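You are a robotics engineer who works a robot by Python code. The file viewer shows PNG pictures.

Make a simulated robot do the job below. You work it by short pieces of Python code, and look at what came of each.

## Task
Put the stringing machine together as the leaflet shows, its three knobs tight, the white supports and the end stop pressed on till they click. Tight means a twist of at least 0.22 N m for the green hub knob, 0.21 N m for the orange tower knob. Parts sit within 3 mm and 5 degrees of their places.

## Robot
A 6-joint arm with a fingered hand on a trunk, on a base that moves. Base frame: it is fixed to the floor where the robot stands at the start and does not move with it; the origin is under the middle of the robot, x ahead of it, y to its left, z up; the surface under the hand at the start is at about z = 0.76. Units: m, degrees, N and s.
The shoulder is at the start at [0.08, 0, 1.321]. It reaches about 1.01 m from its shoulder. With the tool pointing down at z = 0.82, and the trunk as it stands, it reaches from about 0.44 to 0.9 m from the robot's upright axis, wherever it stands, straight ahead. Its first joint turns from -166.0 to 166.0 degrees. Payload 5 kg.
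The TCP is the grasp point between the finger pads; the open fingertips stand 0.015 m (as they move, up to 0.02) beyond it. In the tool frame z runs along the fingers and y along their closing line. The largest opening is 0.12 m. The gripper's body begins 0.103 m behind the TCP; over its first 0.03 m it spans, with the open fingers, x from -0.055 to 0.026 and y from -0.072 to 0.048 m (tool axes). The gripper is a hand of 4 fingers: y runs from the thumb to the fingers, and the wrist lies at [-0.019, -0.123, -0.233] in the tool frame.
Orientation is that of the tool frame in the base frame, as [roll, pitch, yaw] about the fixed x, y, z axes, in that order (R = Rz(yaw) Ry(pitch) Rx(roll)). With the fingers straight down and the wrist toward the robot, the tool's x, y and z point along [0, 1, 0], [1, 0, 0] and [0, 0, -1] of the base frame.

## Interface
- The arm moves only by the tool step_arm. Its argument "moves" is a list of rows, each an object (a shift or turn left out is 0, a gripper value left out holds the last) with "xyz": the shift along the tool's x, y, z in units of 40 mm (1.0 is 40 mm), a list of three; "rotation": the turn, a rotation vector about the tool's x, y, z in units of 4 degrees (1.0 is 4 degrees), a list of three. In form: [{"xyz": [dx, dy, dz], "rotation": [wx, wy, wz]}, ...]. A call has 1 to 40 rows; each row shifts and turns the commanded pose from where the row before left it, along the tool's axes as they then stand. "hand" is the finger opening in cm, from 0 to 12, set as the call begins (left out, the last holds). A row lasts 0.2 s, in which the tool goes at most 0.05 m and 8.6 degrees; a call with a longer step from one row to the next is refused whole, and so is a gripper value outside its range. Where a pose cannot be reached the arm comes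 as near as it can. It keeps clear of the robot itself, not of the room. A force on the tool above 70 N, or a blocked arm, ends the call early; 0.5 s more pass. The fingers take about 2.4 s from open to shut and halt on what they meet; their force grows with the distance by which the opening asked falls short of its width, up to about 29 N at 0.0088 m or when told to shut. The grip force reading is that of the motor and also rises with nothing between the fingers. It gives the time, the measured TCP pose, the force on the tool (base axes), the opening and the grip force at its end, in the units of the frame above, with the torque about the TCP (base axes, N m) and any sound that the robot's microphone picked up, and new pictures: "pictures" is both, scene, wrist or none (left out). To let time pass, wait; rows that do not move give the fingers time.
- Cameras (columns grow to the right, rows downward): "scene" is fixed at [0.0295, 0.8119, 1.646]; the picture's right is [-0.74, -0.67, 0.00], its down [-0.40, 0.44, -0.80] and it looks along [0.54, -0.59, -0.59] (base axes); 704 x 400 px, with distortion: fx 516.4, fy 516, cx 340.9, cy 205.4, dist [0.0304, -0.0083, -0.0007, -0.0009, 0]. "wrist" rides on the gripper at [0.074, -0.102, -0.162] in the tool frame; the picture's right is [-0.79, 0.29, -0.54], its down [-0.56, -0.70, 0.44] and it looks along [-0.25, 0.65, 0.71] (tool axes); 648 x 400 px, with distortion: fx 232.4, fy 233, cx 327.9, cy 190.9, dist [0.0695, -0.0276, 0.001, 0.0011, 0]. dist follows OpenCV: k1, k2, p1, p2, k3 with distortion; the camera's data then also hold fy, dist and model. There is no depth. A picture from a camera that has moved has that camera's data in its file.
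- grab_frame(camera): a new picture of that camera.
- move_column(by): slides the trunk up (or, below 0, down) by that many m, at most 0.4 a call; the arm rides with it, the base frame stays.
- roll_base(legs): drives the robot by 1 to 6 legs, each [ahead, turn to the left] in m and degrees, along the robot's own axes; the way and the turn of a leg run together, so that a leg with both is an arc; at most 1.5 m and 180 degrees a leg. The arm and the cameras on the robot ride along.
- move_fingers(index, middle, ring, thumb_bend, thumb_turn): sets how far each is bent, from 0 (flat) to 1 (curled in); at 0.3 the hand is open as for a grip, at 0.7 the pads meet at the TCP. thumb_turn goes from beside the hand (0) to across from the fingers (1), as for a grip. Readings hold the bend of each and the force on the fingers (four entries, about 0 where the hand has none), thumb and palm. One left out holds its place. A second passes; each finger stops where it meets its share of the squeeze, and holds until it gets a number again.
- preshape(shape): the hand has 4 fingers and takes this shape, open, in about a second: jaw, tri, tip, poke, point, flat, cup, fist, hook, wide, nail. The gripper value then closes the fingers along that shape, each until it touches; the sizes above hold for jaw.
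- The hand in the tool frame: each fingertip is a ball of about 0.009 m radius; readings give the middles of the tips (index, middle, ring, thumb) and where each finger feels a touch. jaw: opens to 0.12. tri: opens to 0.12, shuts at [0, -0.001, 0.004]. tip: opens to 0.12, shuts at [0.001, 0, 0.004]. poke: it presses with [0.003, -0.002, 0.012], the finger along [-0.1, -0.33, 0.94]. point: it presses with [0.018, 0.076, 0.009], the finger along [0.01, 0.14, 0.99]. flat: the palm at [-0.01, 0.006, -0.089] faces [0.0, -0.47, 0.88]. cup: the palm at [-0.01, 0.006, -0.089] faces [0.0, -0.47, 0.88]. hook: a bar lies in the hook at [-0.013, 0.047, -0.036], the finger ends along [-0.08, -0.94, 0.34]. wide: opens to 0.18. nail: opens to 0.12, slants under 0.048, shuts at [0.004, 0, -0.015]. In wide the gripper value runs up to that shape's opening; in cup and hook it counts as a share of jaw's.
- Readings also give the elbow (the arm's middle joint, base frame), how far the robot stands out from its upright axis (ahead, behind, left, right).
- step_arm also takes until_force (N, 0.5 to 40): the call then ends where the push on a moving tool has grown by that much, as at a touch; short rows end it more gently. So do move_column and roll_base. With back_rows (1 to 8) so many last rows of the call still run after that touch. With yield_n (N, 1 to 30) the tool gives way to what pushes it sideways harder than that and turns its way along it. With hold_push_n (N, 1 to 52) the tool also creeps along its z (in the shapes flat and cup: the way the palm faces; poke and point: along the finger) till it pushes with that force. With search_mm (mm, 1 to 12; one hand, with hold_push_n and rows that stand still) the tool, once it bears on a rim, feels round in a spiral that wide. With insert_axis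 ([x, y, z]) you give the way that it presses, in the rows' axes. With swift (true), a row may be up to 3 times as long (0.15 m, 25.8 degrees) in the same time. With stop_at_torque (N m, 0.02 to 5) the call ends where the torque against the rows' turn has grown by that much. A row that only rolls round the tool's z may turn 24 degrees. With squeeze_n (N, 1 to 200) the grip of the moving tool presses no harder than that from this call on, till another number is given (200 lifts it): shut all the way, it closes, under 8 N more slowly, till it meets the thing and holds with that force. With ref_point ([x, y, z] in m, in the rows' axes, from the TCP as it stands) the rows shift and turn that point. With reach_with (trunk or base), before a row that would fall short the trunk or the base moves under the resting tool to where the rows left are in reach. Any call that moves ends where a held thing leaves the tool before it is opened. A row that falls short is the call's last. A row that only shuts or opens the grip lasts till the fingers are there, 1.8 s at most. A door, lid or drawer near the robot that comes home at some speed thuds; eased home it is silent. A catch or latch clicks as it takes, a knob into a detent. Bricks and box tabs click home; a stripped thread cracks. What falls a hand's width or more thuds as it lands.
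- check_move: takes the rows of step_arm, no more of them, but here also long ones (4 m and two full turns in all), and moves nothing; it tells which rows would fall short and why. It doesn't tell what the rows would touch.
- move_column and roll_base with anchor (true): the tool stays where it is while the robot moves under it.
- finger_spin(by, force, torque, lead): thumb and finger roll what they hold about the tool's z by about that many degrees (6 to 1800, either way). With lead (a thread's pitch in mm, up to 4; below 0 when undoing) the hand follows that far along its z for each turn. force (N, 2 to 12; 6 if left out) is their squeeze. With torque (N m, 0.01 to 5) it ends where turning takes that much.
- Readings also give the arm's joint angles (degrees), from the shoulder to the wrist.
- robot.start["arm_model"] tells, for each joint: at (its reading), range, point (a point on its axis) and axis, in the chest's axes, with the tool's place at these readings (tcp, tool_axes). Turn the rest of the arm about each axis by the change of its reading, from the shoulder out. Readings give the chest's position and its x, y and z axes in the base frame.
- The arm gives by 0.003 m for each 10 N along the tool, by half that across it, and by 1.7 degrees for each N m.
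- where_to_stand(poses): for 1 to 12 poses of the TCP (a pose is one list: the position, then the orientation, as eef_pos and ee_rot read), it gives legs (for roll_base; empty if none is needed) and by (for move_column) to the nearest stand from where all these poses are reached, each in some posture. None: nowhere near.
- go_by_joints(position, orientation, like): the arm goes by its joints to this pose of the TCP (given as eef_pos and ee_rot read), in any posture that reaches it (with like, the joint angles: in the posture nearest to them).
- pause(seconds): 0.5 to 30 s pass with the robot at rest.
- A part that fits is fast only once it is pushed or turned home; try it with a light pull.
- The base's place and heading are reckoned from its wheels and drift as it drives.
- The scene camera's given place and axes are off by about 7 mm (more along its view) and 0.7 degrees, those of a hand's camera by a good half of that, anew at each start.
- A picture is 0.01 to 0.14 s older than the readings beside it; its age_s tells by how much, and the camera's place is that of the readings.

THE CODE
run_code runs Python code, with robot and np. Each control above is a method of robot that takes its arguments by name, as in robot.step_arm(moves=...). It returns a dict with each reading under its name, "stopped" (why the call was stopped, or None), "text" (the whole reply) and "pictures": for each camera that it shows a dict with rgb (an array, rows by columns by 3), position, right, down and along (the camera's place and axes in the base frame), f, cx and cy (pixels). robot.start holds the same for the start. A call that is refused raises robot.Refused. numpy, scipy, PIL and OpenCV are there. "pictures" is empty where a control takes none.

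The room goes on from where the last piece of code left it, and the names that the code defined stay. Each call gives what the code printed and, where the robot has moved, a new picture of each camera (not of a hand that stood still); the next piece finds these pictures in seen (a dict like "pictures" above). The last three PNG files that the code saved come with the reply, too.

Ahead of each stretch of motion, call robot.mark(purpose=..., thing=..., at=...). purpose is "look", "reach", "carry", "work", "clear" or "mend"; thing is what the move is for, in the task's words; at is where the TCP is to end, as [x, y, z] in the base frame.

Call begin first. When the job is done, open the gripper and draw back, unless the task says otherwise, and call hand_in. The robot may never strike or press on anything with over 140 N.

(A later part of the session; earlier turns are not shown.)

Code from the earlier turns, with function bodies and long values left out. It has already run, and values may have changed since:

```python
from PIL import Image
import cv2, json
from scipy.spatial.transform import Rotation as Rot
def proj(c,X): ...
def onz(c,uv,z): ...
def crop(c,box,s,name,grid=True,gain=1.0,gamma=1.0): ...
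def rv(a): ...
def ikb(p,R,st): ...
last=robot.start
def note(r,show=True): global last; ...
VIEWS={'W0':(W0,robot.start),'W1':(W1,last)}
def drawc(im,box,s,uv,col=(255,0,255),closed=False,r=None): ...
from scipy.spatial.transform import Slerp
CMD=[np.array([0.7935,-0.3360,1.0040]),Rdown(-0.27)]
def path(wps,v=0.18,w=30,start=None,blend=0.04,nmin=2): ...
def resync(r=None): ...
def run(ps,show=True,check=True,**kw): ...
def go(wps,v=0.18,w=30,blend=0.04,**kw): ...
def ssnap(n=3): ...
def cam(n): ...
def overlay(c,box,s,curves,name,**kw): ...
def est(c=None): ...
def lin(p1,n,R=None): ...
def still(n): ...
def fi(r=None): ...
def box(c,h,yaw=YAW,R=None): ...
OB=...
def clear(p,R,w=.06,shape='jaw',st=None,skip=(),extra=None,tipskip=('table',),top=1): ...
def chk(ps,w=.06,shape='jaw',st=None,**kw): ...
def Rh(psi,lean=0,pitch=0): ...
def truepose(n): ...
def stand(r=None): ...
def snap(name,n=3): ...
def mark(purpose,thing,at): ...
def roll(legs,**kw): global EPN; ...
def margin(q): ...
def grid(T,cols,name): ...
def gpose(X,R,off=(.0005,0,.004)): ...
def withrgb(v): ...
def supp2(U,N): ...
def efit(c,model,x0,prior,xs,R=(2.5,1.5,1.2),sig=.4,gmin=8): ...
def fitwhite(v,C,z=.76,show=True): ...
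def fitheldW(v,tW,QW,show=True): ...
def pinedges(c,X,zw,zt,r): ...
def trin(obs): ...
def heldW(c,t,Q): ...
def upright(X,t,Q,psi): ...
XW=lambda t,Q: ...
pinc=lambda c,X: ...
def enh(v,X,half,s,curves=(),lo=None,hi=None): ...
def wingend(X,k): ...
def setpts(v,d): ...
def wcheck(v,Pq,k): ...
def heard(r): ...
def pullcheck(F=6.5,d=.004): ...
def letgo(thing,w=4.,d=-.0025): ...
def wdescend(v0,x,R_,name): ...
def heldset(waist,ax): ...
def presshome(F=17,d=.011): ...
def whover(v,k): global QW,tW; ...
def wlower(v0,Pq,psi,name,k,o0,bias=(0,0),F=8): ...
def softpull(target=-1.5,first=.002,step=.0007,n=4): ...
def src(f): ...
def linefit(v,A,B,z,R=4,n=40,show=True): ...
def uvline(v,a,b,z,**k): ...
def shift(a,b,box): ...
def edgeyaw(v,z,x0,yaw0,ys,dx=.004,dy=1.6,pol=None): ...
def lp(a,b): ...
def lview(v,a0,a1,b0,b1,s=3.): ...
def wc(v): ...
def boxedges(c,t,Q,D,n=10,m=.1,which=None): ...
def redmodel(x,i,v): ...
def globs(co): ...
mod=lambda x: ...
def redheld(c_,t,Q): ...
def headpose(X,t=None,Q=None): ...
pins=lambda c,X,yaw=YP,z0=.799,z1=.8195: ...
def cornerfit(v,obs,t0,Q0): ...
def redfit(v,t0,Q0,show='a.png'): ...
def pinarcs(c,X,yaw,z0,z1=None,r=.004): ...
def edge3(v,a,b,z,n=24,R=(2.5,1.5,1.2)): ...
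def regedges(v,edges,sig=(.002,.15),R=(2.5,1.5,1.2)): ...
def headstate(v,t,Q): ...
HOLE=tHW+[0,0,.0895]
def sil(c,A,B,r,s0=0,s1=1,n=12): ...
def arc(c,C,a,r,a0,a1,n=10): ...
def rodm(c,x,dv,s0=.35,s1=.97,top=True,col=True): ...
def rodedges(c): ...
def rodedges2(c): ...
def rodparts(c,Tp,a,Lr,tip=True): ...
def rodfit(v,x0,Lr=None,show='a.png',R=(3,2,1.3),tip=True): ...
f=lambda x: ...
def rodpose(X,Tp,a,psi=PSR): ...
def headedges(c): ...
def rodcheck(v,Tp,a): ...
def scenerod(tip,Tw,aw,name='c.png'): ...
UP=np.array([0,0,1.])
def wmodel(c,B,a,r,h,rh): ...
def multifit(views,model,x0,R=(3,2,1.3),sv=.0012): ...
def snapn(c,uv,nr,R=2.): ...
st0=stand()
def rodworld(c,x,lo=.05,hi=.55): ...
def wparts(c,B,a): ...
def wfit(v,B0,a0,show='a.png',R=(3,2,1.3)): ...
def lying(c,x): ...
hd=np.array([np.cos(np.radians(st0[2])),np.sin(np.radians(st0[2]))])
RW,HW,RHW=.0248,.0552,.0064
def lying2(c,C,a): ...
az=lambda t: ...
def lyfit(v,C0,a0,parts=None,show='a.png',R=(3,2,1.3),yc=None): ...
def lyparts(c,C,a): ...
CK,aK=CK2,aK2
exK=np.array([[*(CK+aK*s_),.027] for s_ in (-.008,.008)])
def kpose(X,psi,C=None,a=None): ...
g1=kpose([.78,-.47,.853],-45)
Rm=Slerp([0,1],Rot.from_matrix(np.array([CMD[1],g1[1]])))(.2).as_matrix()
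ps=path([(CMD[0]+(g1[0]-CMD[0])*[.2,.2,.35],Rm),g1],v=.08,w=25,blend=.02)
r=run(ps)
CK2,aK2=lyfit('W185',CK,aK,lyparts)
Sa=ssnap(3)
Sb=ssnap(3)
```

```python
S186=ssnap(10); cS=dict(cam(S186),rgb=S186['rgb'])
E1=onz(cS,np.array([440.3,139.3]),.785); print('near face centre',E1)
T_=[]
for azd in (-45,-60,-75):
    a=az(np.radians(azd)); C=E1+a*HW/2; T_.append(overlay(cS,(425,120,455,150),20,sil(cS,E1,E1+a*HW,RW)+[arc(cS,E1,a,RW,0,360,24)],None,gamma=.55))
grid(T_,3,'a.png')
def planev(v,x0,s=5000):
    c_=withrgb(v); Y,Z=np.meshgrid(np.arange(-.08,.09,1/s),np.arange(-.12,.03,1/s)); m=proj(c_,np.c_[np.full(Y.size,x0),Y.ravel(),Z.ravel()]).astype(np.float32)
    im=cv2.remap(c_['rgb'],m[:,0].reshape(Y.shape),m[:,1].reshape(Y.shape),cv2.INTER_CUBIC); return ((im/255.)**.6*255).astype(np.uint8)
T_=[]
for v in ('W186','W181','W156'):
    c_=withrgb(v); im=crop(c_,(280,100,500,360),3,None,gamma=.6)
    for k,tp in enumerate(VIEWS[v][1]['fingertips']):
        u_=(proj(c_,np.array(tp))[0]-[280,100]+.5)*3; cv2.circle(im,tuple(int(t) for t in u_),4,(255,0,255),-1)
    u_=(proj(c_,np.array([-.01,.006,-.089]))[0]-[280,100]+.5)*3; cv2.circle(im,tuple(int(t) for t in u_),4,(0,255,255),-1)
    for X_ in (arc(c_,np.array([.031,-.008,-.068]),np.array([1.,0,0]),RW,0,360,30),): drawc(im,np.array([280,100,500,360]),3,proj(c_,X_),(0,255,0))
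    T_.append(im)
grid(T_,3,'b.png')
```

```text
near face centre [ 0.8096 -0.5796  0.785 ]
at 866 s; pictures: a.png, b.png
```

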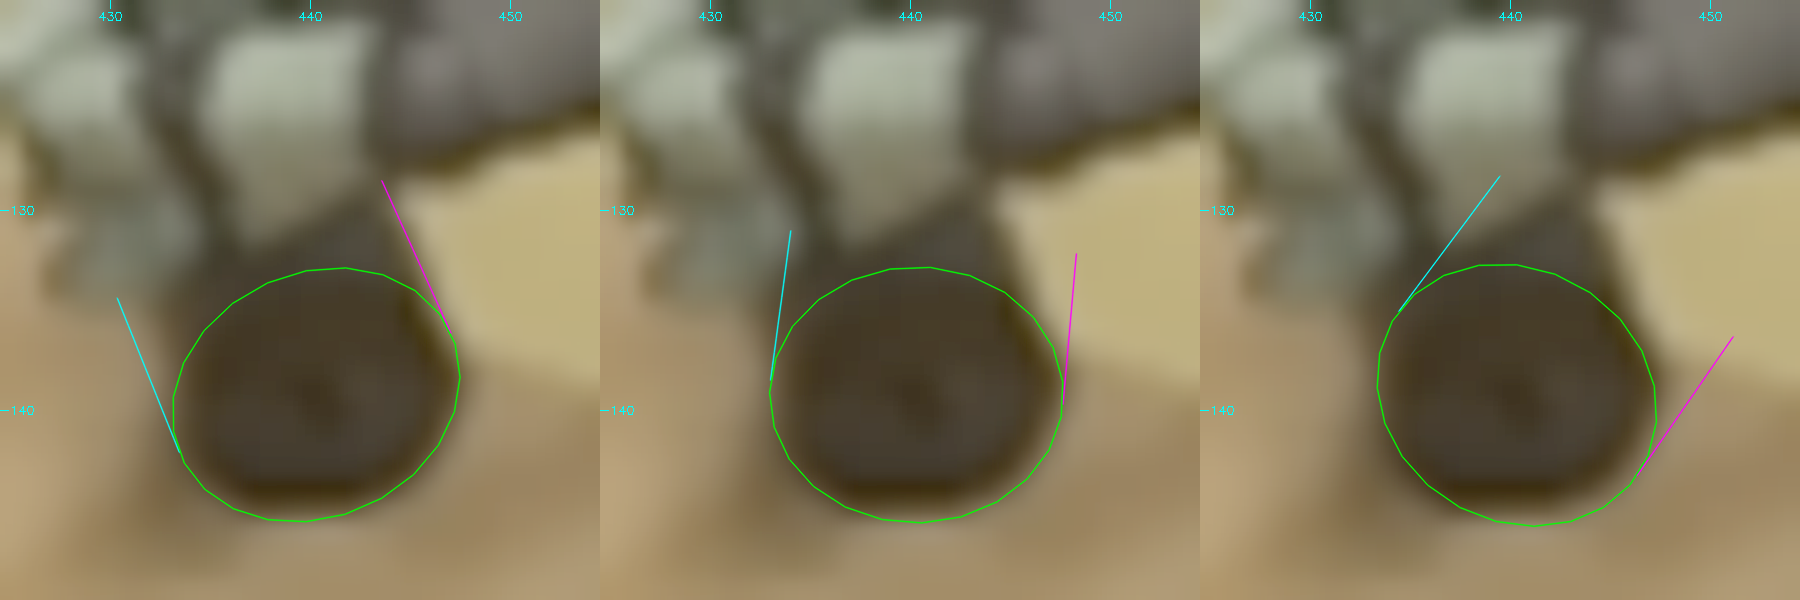

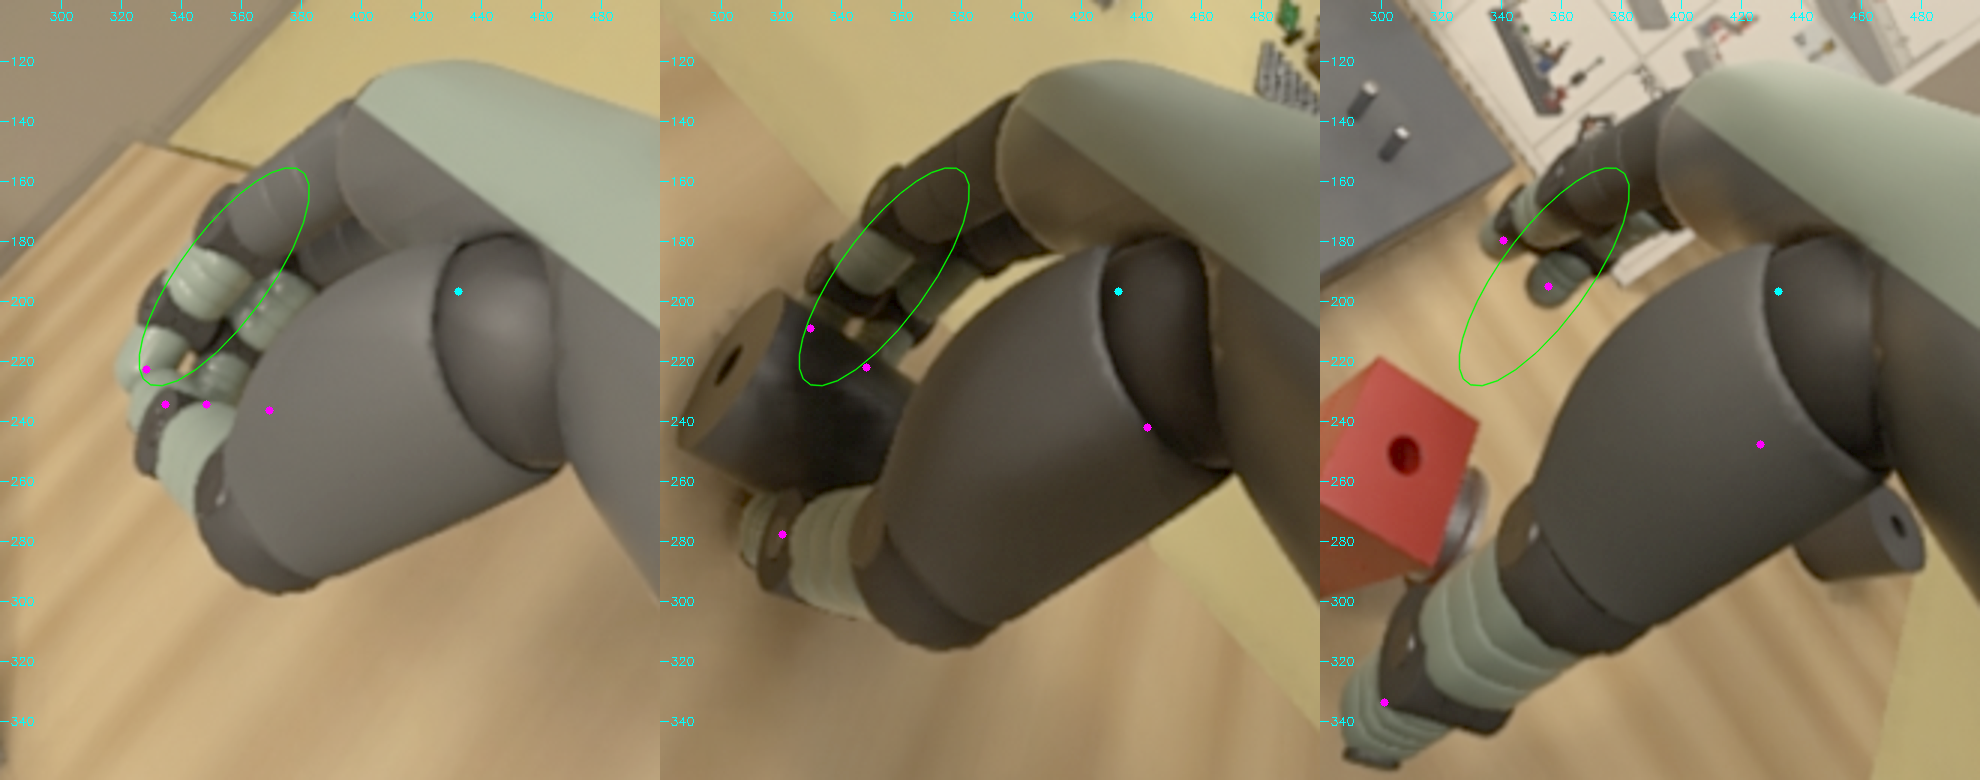

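```python
c_=withrgb('W186')
def onx(u,x0):
    c=dict(c_); P1=onz(c_,np.array(u,float),0.); o_=c_['position']; d=P1-o_; return o_+d*(x0-o_[0])/d[0]
def rad(P,px): d=P-c_['position']; return px/232.4*(d@np.array(c_['along']))
pts={'th base':((444,218),.002,38),'th mcp shut':((368,270),.002,24),'th mcp 50':((369,288),.001,27),'th mcp open':((364,290),.0,27),'th ip shut':((338,245),.002,14),'th ip 50':((326,281),0,17),'th ip open':((322,323),0,21),
'ix mcp':((408,153),.012,18),'ix pip shut':((359,176),.011,14),'ix pip 50':((361,172),.011,13),'ix pip open':((362,168),.011,12),'ix dip shut':((338,203),.0105,12),'ix dip 50':((339,194),.0105,11),'ix dip open':((345,171),.0105,10),'ix tip shut':((329,221),.0095,11),'ix tip open':((340.5,179.5),.0107,8.5)}
for k,(u_,x0,px) in pts.items():
    P=onx(u_,x0); print('%-14s'%k,(P*1e3).round(0),'r %.0f'%(rad(P,px)*1e3),'  per mm x:',((onx(u_,x0+.001)-P)*1e3).round(1))
print({k:robot.start[k] for k in robot.start if k not in('pictures','text','arm_model')}.keys())
```

```text
th base        [   2.  -25. -105.] r 17   per mm x: [ 1.  -1.  -0.7]
th mcp shut    [  2. -40. -58.] r 13   per mm x: [ 1.  -0.8 -1.4]
th mcp 50      [  1. -50. -60.] r 14   per mm x: [ 1.  -0.6 -1.3]
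th mcp open    [  0. -50. -55.] r 15   per mm x: [ 1.  -0.6 -1.4]
th ip shut     [  2. -11. -15.] r 11   per mm x: [ 1.  -1.2 -1.9]
th ip 50       [  0. -37. -10.] r 12   per mm x: [ 1.  -0.8 -1.9]
th ip open     [  0. -65. -20.] r 13   per mm x: [ 1.  -0.4 -1.8]
ix mcp         [ 12.  27. -89.] r 11   per mm x: [ 1.  -2.  -1.1]
ix pip shut    [ 11.  47. -33.] r 12   per mm x: [ 1.  -2.2 -1.9]
ix pip 50      [ 11.  51. -34.] r 11   per mm x: [ 1.  -2.3 -1.9]
ix pip open    [ 11.  57. -34.] r 11   per mm x: [ 1.  -2.4 -1.9]
ix dip shut    [10. 29. -9.] r 11   per mm x: [ 1.  -2.  -2.3]
ix dip 50      [10. 43. -4.] r 10   per mm x: [ 1.  -2.2 -2.3]
ix dip open    [10. 81.  2.] r 11   per mm x: [ 1.  -2.7 -2.4]
ix tip shut    [ 9. 13. -1.] r 10   per mm x: [ 1.  -1.7 -2.4]
ix tip open    [11. 69.  5.] r 9   per mm x: [ 1.  -2.6 -2.5]
dict_keys(['stopped', 't', 'eef_pos', 'ee_rot', 'wrist_force', 'wrist_torque', 'width', 'finger_force', 'shape', 'bend', 'finger forces', 'fingertips', 'joint angles', 'elbow', 'trunk travel left (down, up)', 'robot x, y, heading', 'stands out', 'chest position', 'chest axes'])
at 866 s; pictures: none, as the robot has not moved
```

```python
WAZ3=132; WC3=E1+az(np.radians(WAZ3-180))*HW/2; print(WC3)
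OB['weight']=box(WC3,[HW/2+.004,RW+.004,RW],WAZ3)
st2=stand(); print(st2)
for d in (0,.05,.08,.11,.14):
    b=np.array(st2[:2])+hd*d
    print(d,b.round(3),[(ps_,cz,round(margin(ikb(np.r_[WC3[:2],.778],Rh(ps_),(*b,st2[2],cz))))) for ps_ in (42,-138) for cz in (1.15,1.2,1.276)])
for cz in (1.276,1.4,1.54):
  for nm,b in (('st0',st0[:2]),('st2',st2[:2])):
    for z in (1.16,.985): print(nm,cz,z,[(ps_,round(margin(ikb(np.array([*HOLE[:2],z])+Rh(ps_,90)[:,2]*.063,Rh(ps_,90),(*b,st0[2],cz))))) for ps_ in range(-60,31,15)])
```

```text
[ 0.8281 -0.6001  0.785 ]
(0.2044450060286244, -0.04460315379293251, -37.49824575698407, 1.2763)
0 [ 0.204 -0.045] [(42, 1.15, -99), (42, 1.2, -99), (42, 1.276, -99), (-138, 1.15, -99), (-138, 1.2, -99), (-138, 1.276, -99)]
0.05 [ 0.244 -0.075] [(42, 1.15, 16), (42, 1.2, 8), (42, 1.276, -99), (-138, 1.15, 5), (-138, 1.2, 12), (-138, 1.276, -99)]
0.08 [ 0.268 -0.093] [(42, 1.15, 9), (42, 1.2, 15), (42, 1.276, 14), (-138, 1.15, 0), (-138, 1.2, 5), (-138, 1.276, 15)]
0.11 [ 0.292 -0.111] [(42, 1.15, 4), (42, 1.2, 9), (42, 1.276, 19), (-138, 1.15, -4), (-138, 1.2, 1), (-138, 1.276, 10)]
0.14 [ 0.316 -0.13 ] [(42, 1.15, 0), (42, 1.2, 5), (42, 1.276, 14), (-138, 1.15, -8), (-138, 1.2, -3), (-138, 1.276, 5)]
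st0 1.276 1.16 [(-60, 11), (-45, 17), (-30, 24), (-15, 31), (0, 21), (15, 9), (30, -2)]
st0 1.276 0.985 [(-60, 27), (-45, 34), (-30, 41), (-15, 34), (0, 19), (15, 6), (30, -7)]
st2 1.276 1.16 [(-60, -1), (-45, 4), (-30, 11), (-15, 20), (0, 20), (15, 11), (30, 1)]
st2 1.276 0.985 [(-60, 3), (-45, 15), (-30, 28), (-15, 32), (0, 19), (15, 6), (30, -6)]
st0 1.4 1.16 [(-60, 23), (-45, 28), (-30, 35), (-15, 33), (0, 20), (15, 7), (30, -6)]
st0 1.4 0.985 [(-60, 23), (-45, 34), (-30, 47), (-15, 34), (0, 19), (15, 6), (30, -99)]
st2 1.4 1.16 [(-60, 9), (-45, 16), (-30, 23), (-15, 31), (0, 19), (15, 7), (30, -5)]
st2 1.4 0.985 [(-60, 0), (-45, 11), (-30, 24), (-15, 33), (0, 18), (15, 5), (30, -7)]
st0 1.54 1.16 [(-60, 23), (-45, 34), (-30, 47), (-15, 34), (0, 19), (15, 5), (30, -6)]
st0 1.54 0.985 [(-60, 30), (-45, 48), (-30, 38), (-15, 20), (0, -99), (15, -99), (30, -99)]
st2 1.54 1.16 [(-60, 0), (-45, 11), (-30, 24), (-15, 33), (0, 18), (15, 5), (30, -7)]
st2 1.54 0.985 [(-60, 12), (-45, 24), (-30, 36), (-15, 32), (0, 19), (15, -99), (30, -99)]
at 866 s; pictures: none, as the robot has not moved
```

```python
CMD[0],CMD[1]=est()
pre=np.r_[WC3[:2]-hd*.11,.865]
Rm=Slerp([0,1],Rot.from_matrix(np.array([CMD[1],Rh(42)])))(.12).as_matrix()
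ps=path([(CMD[0]+[-.012,0,.025],Rm),(pre,Rh(42))],v=.12,w=40,blend=.02); chk(ps,.02,'jaw',tipskip=()); chk(ps[4:],.09,'tri',tipskip=())
print([ikb(p,R,stand()).round(0).tolist() for p,R in ps[::4]])
for d in (.04,.08,.11): print(clear(pre+np.r_[hd*d,0],Rh(42),.11,'tri',st=(*(np.array(st2[:2])+hd*d),st2[2],1.276),top=3))
print(clear(np.r_[WC3[:2],.778],Rh(42),.07,'tri',st=(*(np.array(st2[:2])+hd*.11),st2[2],1.276),top=3,skip=('weight',)))
```

```text
rows 17 min joint margin 8 at 16 [(0.029, 'weight', 'fing', 0), (0.06, 'table', 'tip', 0), (0.108, 'table2', 'fing', 0)]
rows 13 min joint margin 8 at 12 [(0.066, 'weight', 'tip', 0), (0.088, 'table', 'tip', 6), (0.124, 'table2', 'tip', 12), (0.153, 'leaflet', 'tip', 5)]
[[19.0, 24.0, 77.0, 60.0, -65.0, 12.0], [21.0, 34.0, 69.0, 62.0, -80.0, -13.0], [21.0, 43.0, 57.0, 58.0, -92.0, -42.0], [18.0, 49.0, 54.0, 47.0, -102.0, -68.0], [16.0, 48.0, 59.0, 39.0, -107.0, -84.0]]
([(0.052, 'weight', 'tip'), (0.105, 'table2', 'tip'), (0.146, 'table', 'curl')], 7.9754634173642245)
([(0.049, 'weight', 'tip'), (0.095, 'table2', 'tip'), (0.146, 'table', 'curl')], 7.9754634173642245)
([(0.052, 'weight', 'tip'), (0.091, 'table2', 'tip'), (0.146, 'table', 'curl')], 7.9754634173642245)
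([(0.016, 'table2', 'tip'), (0.059, 'table', 'curl'), (0.17, 'rod', 'upper')], 18.558994370517908)
at 866 s; pictures: none, as the robot has not moved
```

```python
pre[2]=.853
ps=path([(CMD[0]+[-.012,0,.022],Rm),(pre,Rh(42))],v=.12,w=40,blend=.02); chk(ps,.02,'jaw',tipskip=()); chk(ps[3:],.09,'tri',tipskip=())
mark('mend','black weight',np.r_[WC3[:2],.778])
r=run(ps,hand=9)
r=roll([[.11,0]])
r=robot.preshape(shape='tri'); note(r); fi(); snap('W187',4)
c=wc('W187'); overlay(c,(240,190,400,330),7,lying2(c,WC3,az(np.radians(WAZ3))),'a.png',gamma=.6);
```

```text
rows 17 min joint margin 9 at 16 [(0.029, 'weight', 'fing', 0), (0.06, 'table', 'tip', 0), (0.108, 'table2', 'fing', 0)]
rows 14 min joint margin 9 at 13 [(0.061, 'weight', 'tip', 0), (0.078, 'table', 'tip', 8), (0.115, 'table2', 'tip', 13)]
t 870.3 pos [0.7398, -0.54, 0.8516] rot [179.8, 0.2, 131.6] F [0.2, -1.0, 0.3] T [0.04, 0.03, 0.01] w 0.0895 ff 0.1 q [16.2, 48.0, 0.0, 57.2, 38.6, -105.3, -85.3] stop None
{"joints allow a turn about the tool's z of": [180.0, -30.0]}
   meas-cmd mm [ 2.7 -0.2 -1.4] deg [-0.01 -0.28  0.1 ]
t 871.9 pos [0.8214, -0.6082, 0.8499] rot [179.7, -0.1, 131.4] F [0.9, 0.4, -0.3] T [0.0, 0.02, 0.0] w 0.0895 ff 0.2 q [16.3, 48.1, 0.0, 56.7, 38.6, -105.3, -85.4] stop None
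epoch 10 [  0.291  -0.111 -37.597   1.277] [ 0.8252 -0.6005  0.8501]
t 872.8 pos [0.8204, -0.6067, 0.8516] rot [179.7, 0.0, 131.4] F [-0.1, -0.7, 0.6] T [0.01, 0.02, -0.02] w 0.1144 ff 0.0 q [16.3, 48.1, 0.0, 56.7, 38.6, -105.3, -85.4] stop None
   tips [0.0103, 0.0671, 0.0054] [-0.0107, 0.0688, 0.005] [0.0003, -0.0695, 0.0019] forces [0.0, 0.0, 0.1, 0.1, 0.1, 0.0] bend [0.31, 0.3, 0.95, 0.3, 0.98]
at 873 s; pictures: scene, wrist, a.png
```

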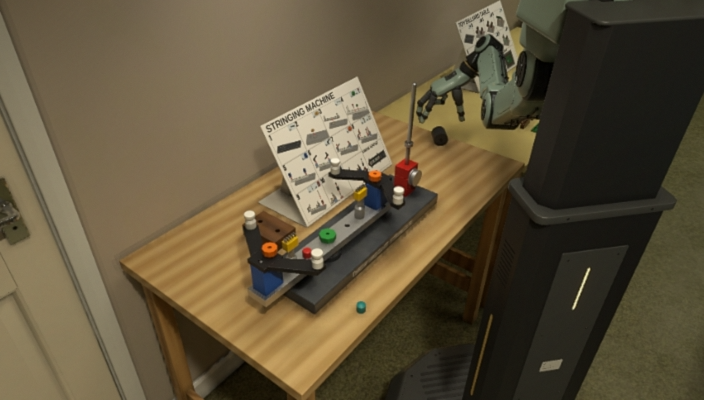

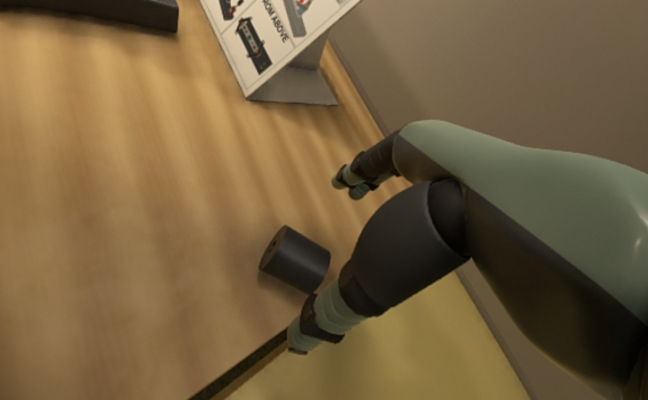

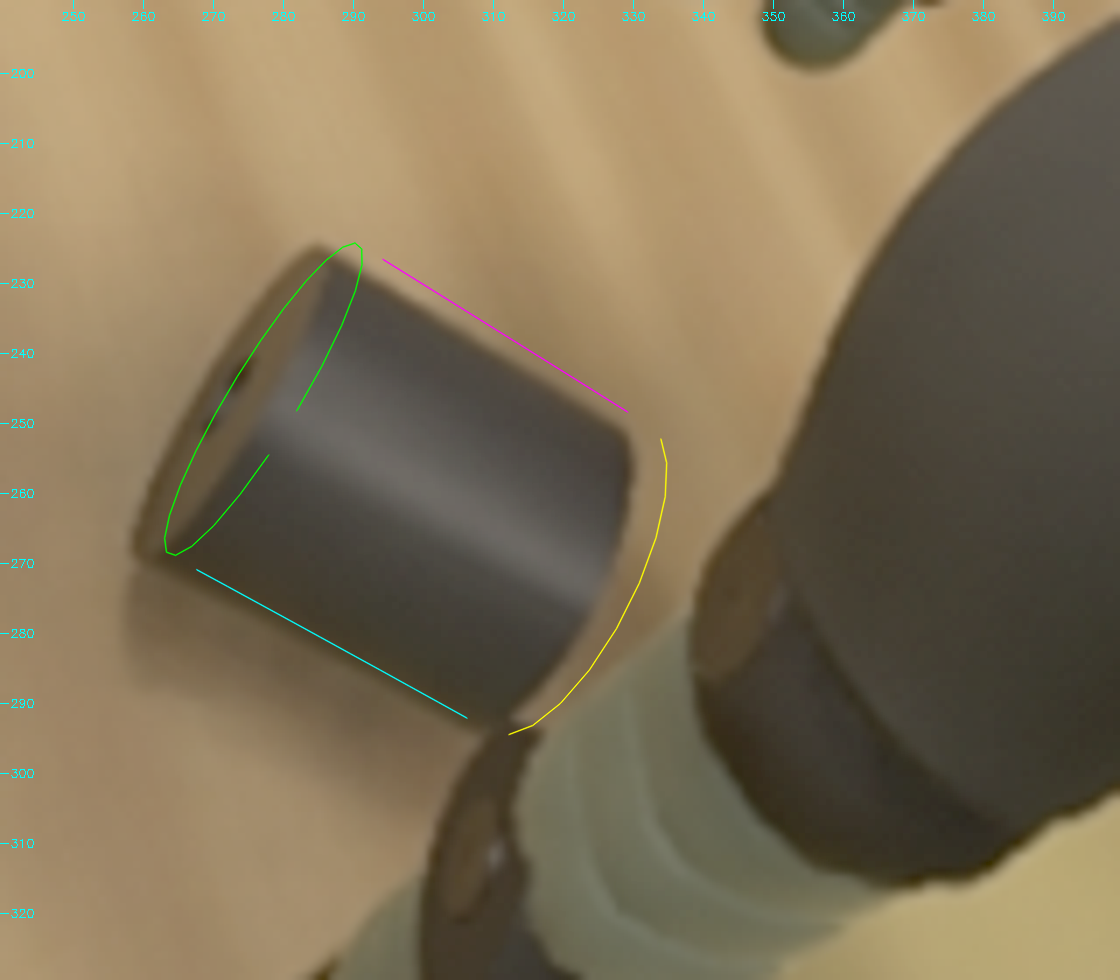

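```python
c=wc('W187'); x,sd,E,m=efit(c,lambda x:lying2(c,np.array([x[0],x[1],.785+x[3]]),az(x[2])),[WC3[0]-.005,WC3[1]+.002,np.radians(WAZ3),0],lambda x:[x[3]/.002],[.001,.001,.01,.001],R=(4,2.5,1.5,1.2),gmin=6)
print(x.round(4),np.degrees(x[2]),sd.round(4),m); WC4=np.array([x[0],x[1],.785+x[3]]); WAZ4=np.degrees(x[2]); overlay(c,(245,215,345,305),9,lying2(c,WC4,az(x[2])),'b.png',gamma=.6)
CMD[0],CMD[1]=truepose('W187')
Gk=gpose(WC4,Rh(WAZ4-90),off=(.0025,-.0005,0)); Gk[0][2]=.7785; print(Gk[0],Gk[0]-CMD[0])
r=go([Gk],v=.07,hand=6.8); fi(); snap('W188',4)
p,R=truepose('W188'); CK,aK=lyfit('W188',R.T@(WC4-p),R.T@az(np.radians(WAZ4)),lyparts)
```

```text
[ 0.825  -0.5981  2.3232 -0.0032] 133.1119339856233 [0.0003 0.0001 0.0046 0.0006] 0.17425396764484302
[ 0.8271 -0.5996  0.7785] [ 0.0007 -0.0002 -0.073 ]
t 874.7 pos [0.8222, -0.6072, 0.7782] rot [-179.8, -0.3, 132.4] F [0.2, 0.6, 0.1] T [0.0, 0.0, 0.01] w 0.0676 ff 0.1 q [16.0, 48.1, 0.0, 44.6, 36.7, -96.3, -93.5] stop None
{"joints allow a turn about the tool's z of": [200.0, -10.0]}
   meas-cmd mm [-0.7 -0.3 -0.3] deg [ 0.08  0.35 -0.21]
   tips [0.011, 0.0427, 0.0045] [-0.0109, 0.0435, 0.0045] [-0.0005, -0.0443, 0.0043] forces [0.0, 0.0, 0.1, 0.1, 0.0, 0.0] bend [0.47, 0.48, 0.95, 0.47, 1.0]
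W188 centre [ 0.0015 -0.0003 -0.004 ] axis [ 1.      0.0007 -0.0058] sd [0.2 0.6 0.8] [0.3 0.3] med 0.22
at 875 s; pictures: scene, wrist, b.png, a.png
```

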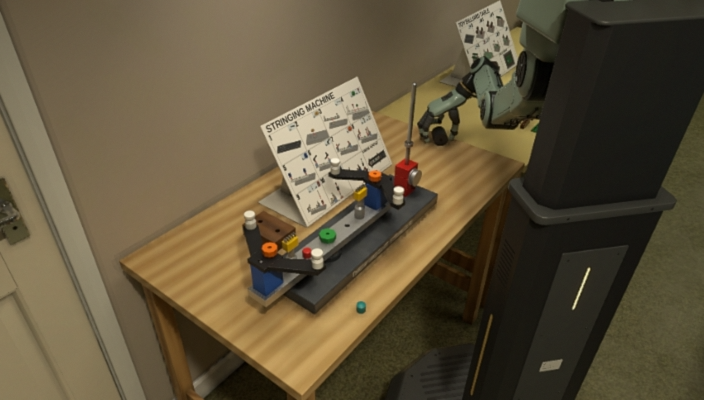

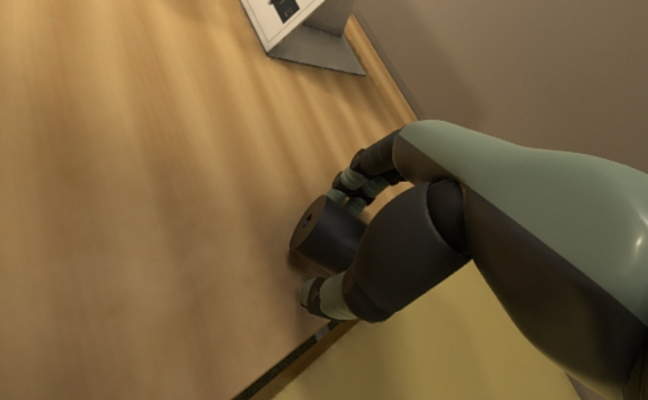

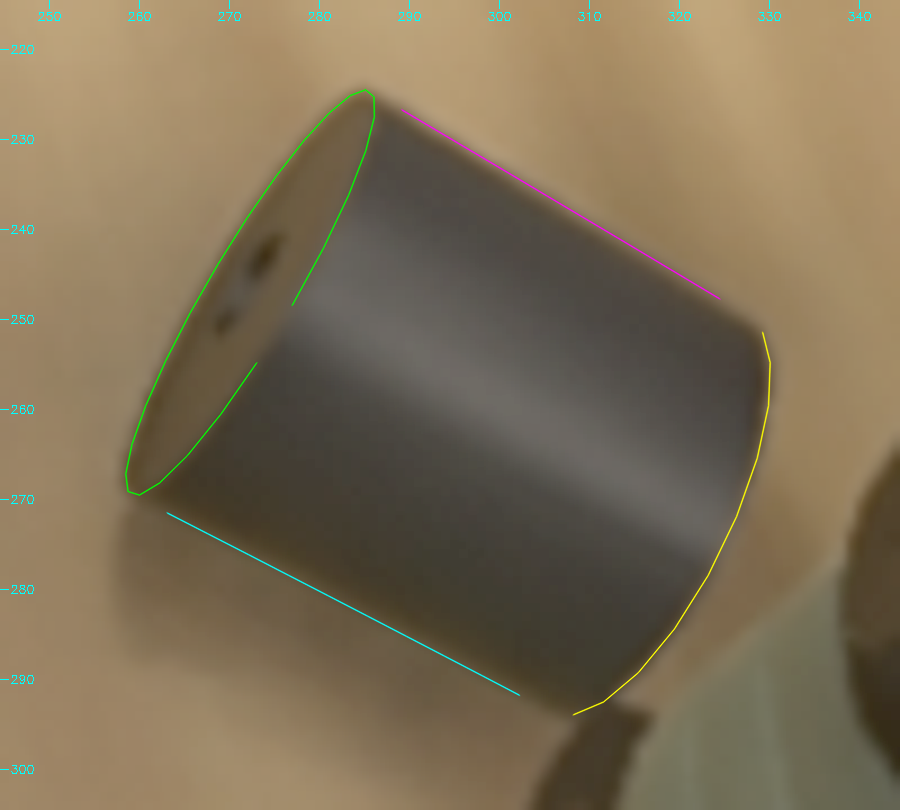

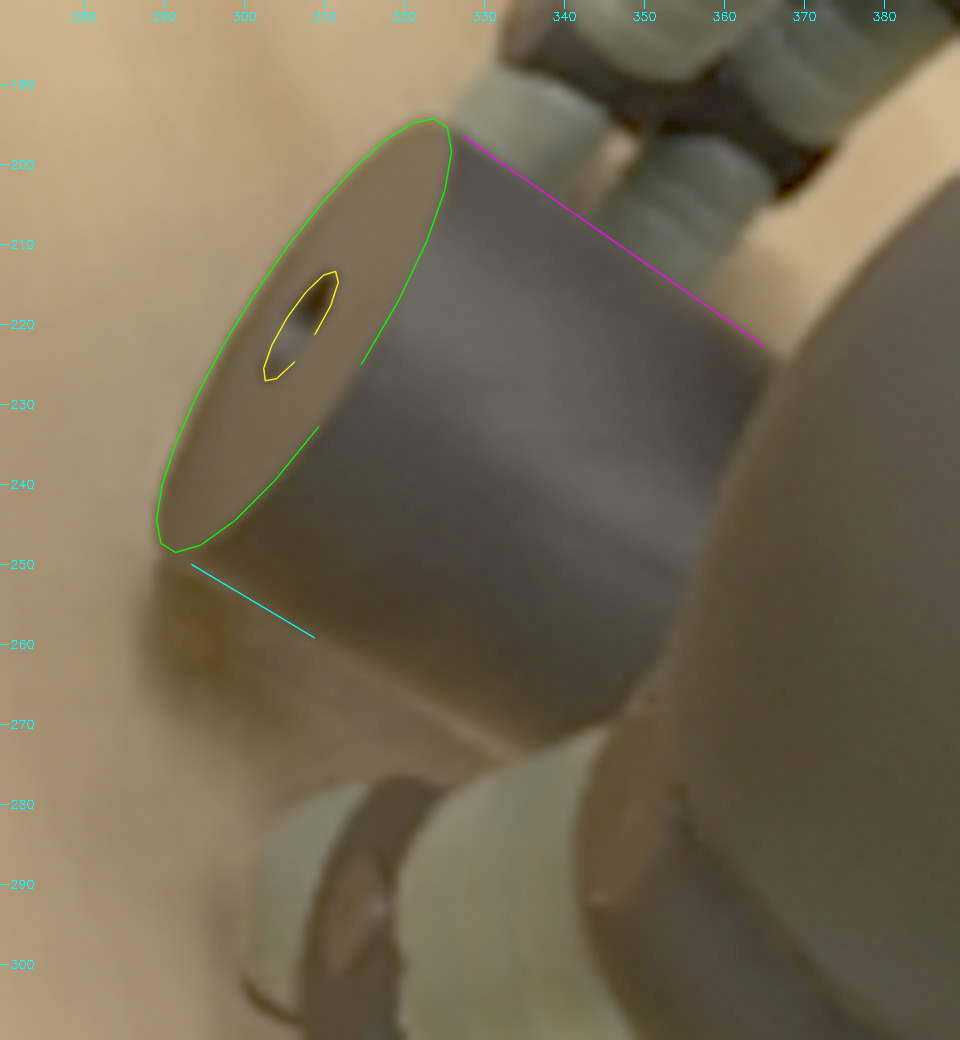

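```python
p1=CMD[0]-CMD[1][:,0]*.0013-[0,0,.0015]
r=run(lin(p1,2),show=False); print(r['eef_pos'],r['wrist_force'])
def fstep(name,**k):
    r=robot.move_fingers(**k); note(r,False); print(r['t'],'F',r['wrist_force'],'bend',r['bend'],'forces',r['finger forces'],r['stopped'],r.get('heard'),'\n   tips',r['fingertips'],'\n   touch',r.get('touch')); snap(name,4); return r
r=fstep('W189',index=1,middle=1,thumb_bend=.6)
crop(withrgb('W189'),(270,130,430,320),6,'a.png',gamma=.55); crop(ssnap(6),(405,90,485,160),11,'b.png',gamma=.6);
```

```text
{"joints allow a turn about the tool's z of": [200.0, -10.0]}
[0.8225, -0.61, 0.7765] [0.3, -0.5, -0.5]
876.4 F [0.8, 0.5, -0.8] bend [0.63, 0.64, 0.95, 0.55, 0.99] forces [9.4, 8.6, 0.0, 0.1, 20.8, 0.0] None None 
   tips [[0.0124, 0.0209, 0.003], [-0.0123, 0.022, 0.0014], [-0.0329, -0.0079, -0.0656], [0.0021, -0.0357, 0.0043]] 
   touch [[0.0134, 0.015, 0.0021], [-0.0121, 0.0163, 0.0004], None, [0.0042, -0.0341, -0.0009]]
at 876 s; pictures: scene, wrist, a.png, b.png
```

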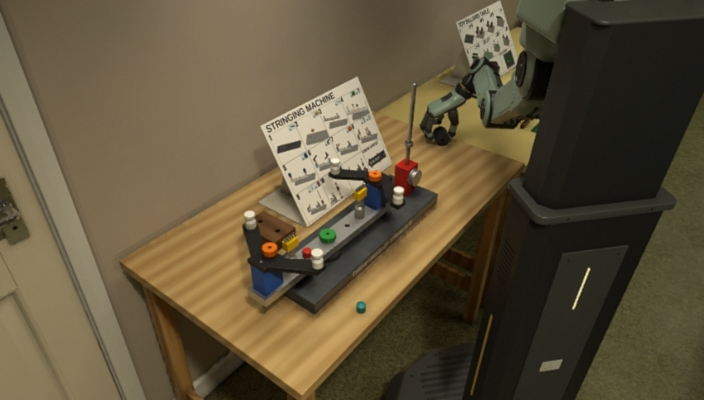

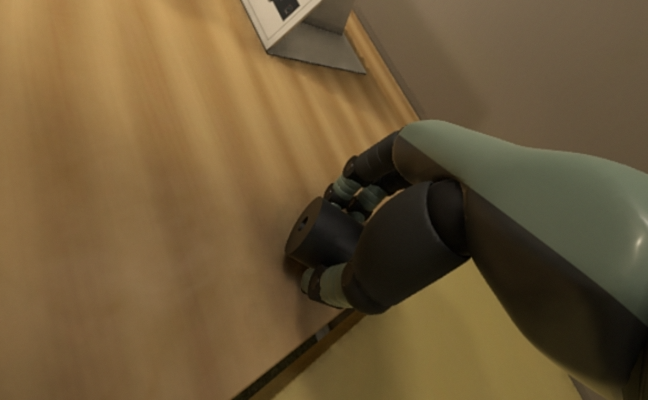

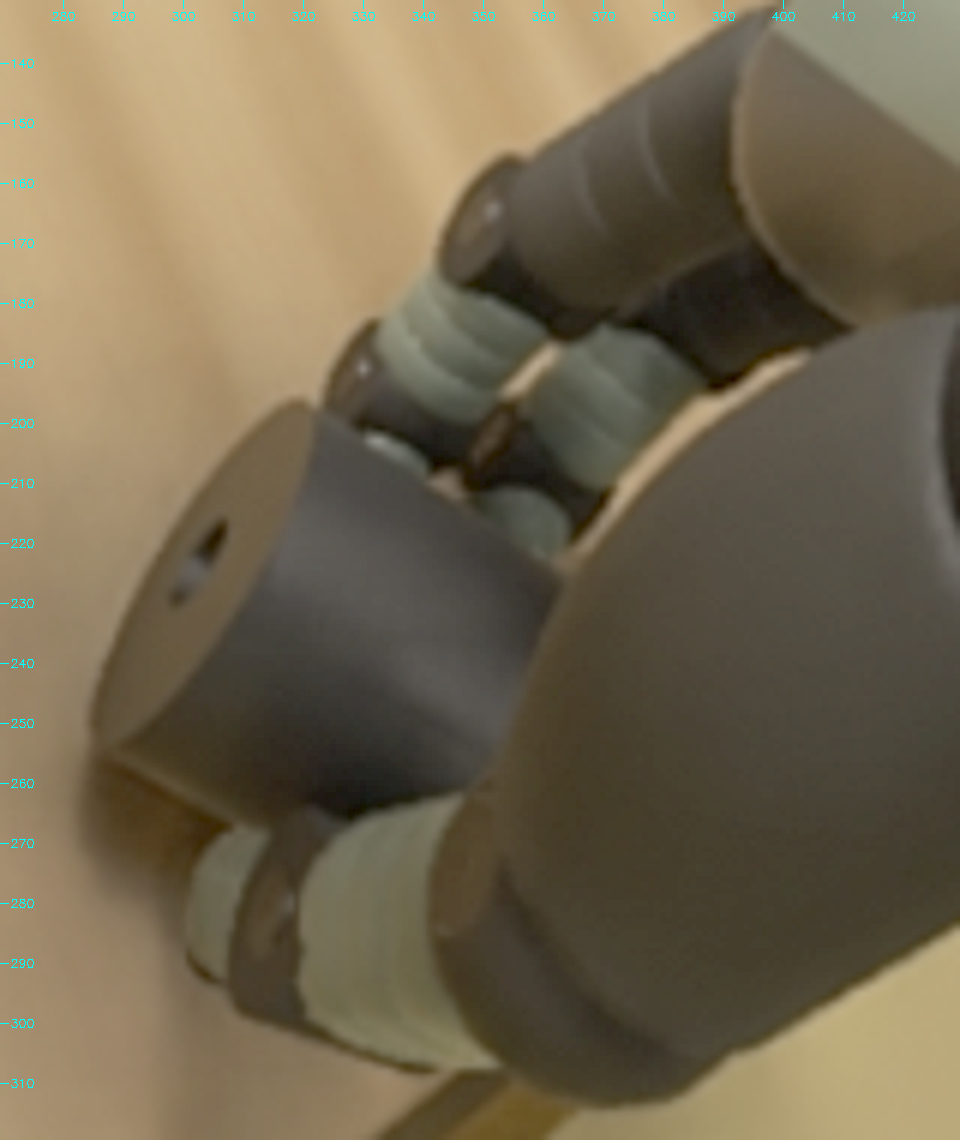

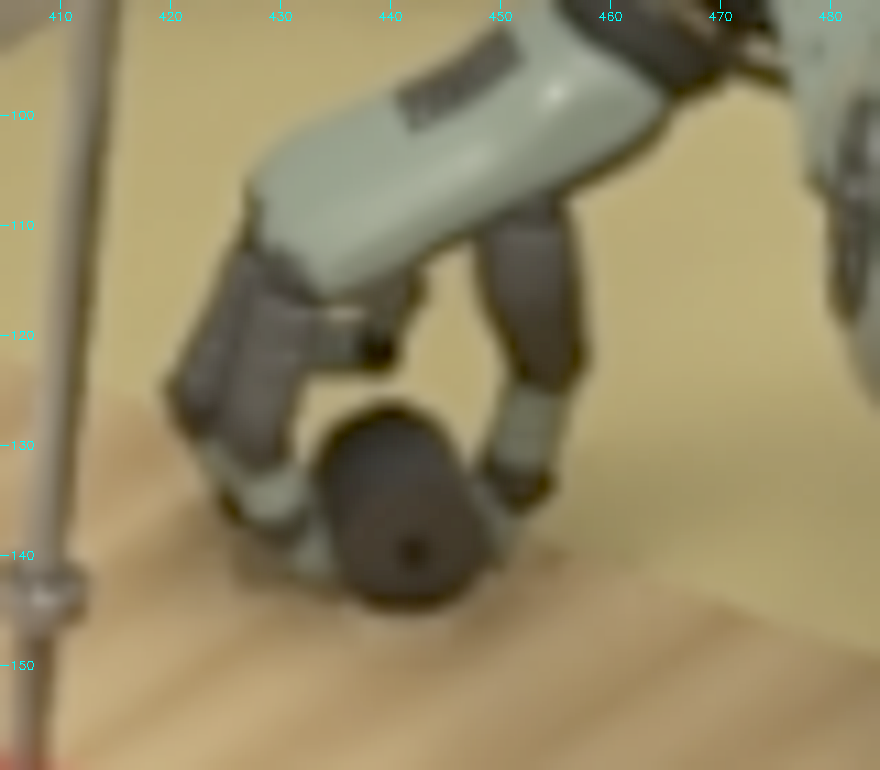

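```python
CK,aK=lyfit('W189',np.array([.003,-.008,-.006]),aK,lyparts,show=None,R=(4,3,2,1.3))
r=fstep('W190',index=1,middle=1)
CK2,aK2=lyfit('W190',CK,aK,lyparts,show=None,R=(4,3,2,1.3))
crop(withrgb('W190'),(270,130,430,320),6,'a.png',gamma=.55); crop(ssnap(6),(405,90,485,160),11,'b.png',gamma=.6);
```

```text
W189 centre [ 0.0055 -0.0086 -0.0105] axis [ 0.9999 -0.0121  0.0069] sd [0.2 0.4 0.6] [0.3 0.2] med 0.16
877.8 F [1.5, 1.5, -1.2] bend [0.64, 0.66, 0.95, 0.54, 0.99] forces [8.2, 8.6, 0.1, 0.0, 15.9, 0.0] None None 
   tips [[0.0079, 0.0203, 0.0033], [-0.0137, 0.02, -0.0003], [-0.0329, -0.0079, -0.0656], [0.0036, -0.037, 0.0049]] 
   touch [[0.0097, 0.0143, 0.0009], [-0.0123, 0.013, -0.001], None, [0.0034, -0.0342, -0.0057]]
W190 centre [ 0.0045 -0.0098 -0.0105] axis [0.999  0.0421 0.0165] sd [0.2 0.4 0.6] [0.2 0.2] med 0.14
at 878 s; pictures: scene, wrist, a.png, b.png
```

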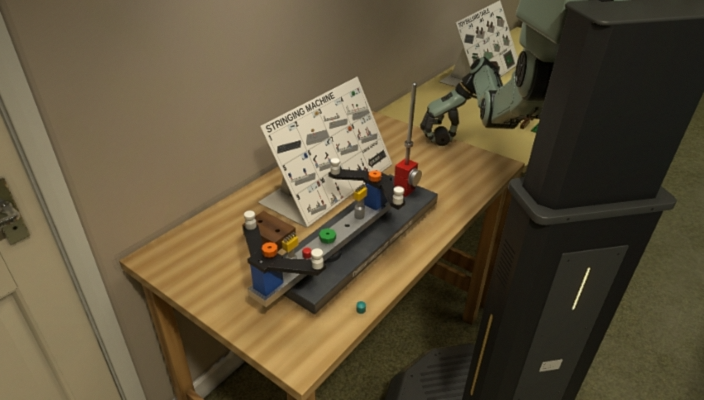

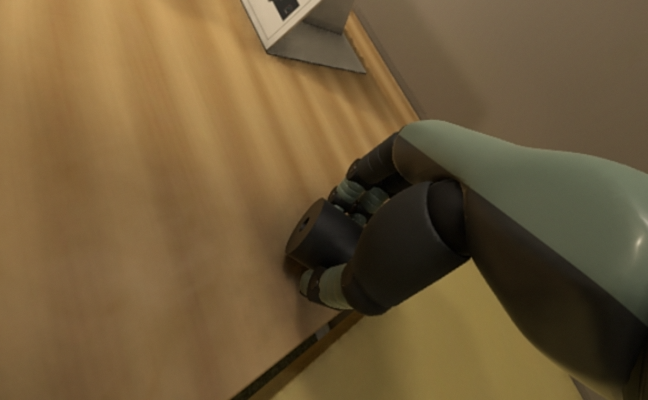

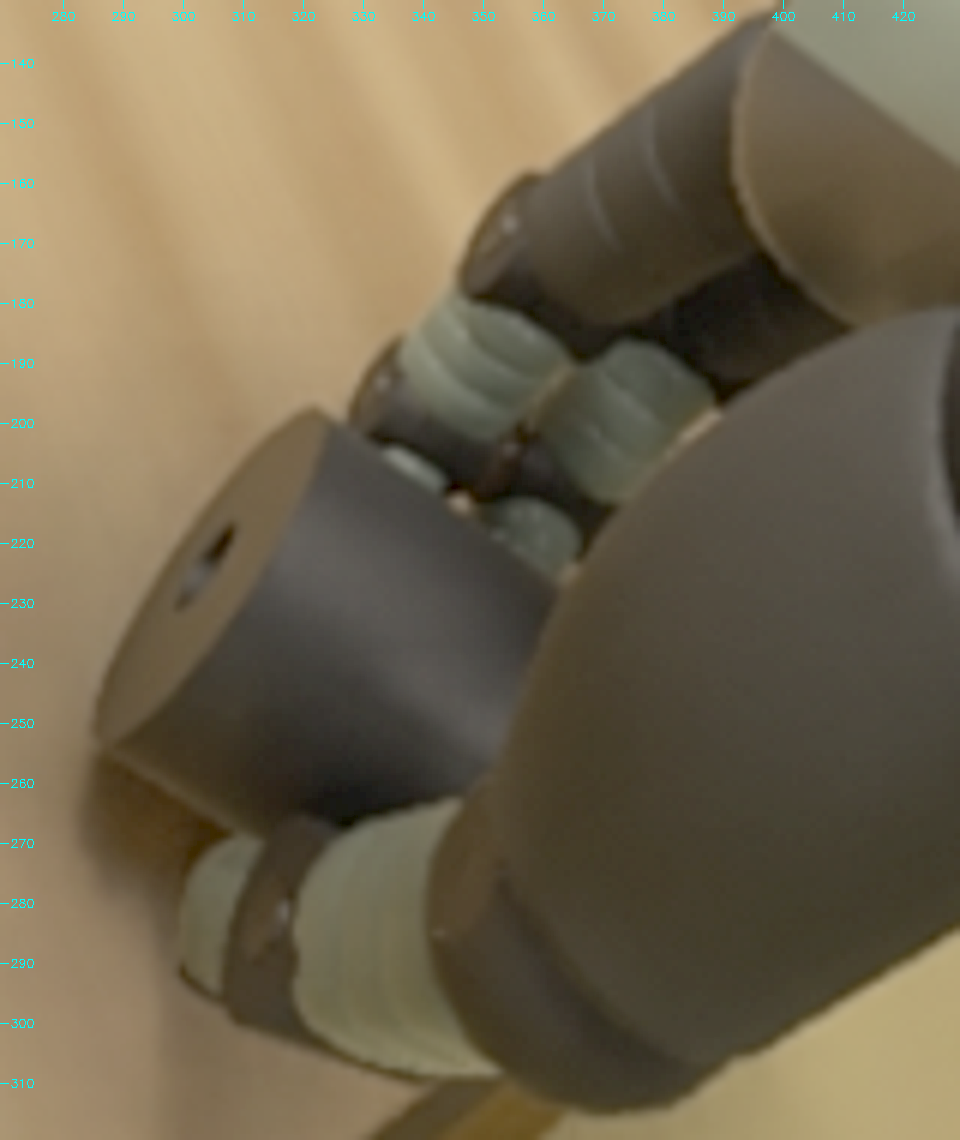

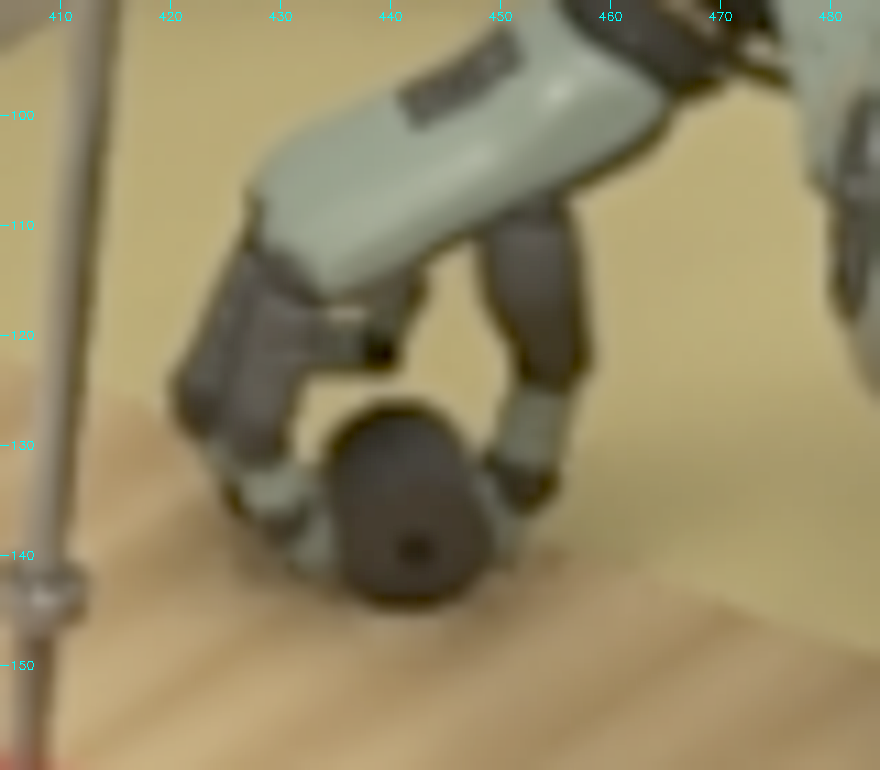

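```python
resync(); r=run(still(8),hand=0,squeeze_n=200); print(r['shape'],r['fingertips'],r['finger forces'],r['bend']); snap('W191',4)
crop(withrgb('W191'),(270,130,430,320),6,'a.png',gamma=.55); crop(ssnap(6),(405,90,485,160),11,'b.png',gamma=.6);
```

```text
t 879.8 pos [0.8232, -0.6091, 0.7752] rot [-179.7, -0.2, 132.4] F [0.9, 0.2, -1.5] T [0.01, -0.05, -0.01] w 0.0338 ff 28.6 q [16.0, 48.4, 0.0, 43.6, 36.7, -95.7, -94.0] stop None
{'mean force': [0.31, -0.17, -1.61], 'touch': [[0.0113, 0.0187, 0.0021], [-0.0121, 0.0188, 0.0008], None, [0.003, -0.0256, -0.0007]], "joints allow a turn about the tool's z of": [200.0, -10.0]}
   meas-cmd mm [ 0.4 -0.2 -0.2] deg [-0.15 -0.14  0.1 ]
tri [[0.0129, 0.0239, 0.0043], [-0.012, 0.0229, 0.0033], [-0.0345, -0.0059, -0.0784], [0.0042, -0.0299, 0.0036]] [15.2, 13.7, 0.0, 0.0, 27.9, 0.1] [0.6, 0.61, 1.0, 0.56, 0.99]
at 880 s; pictures: scene, wrist, a.png, b.png
```

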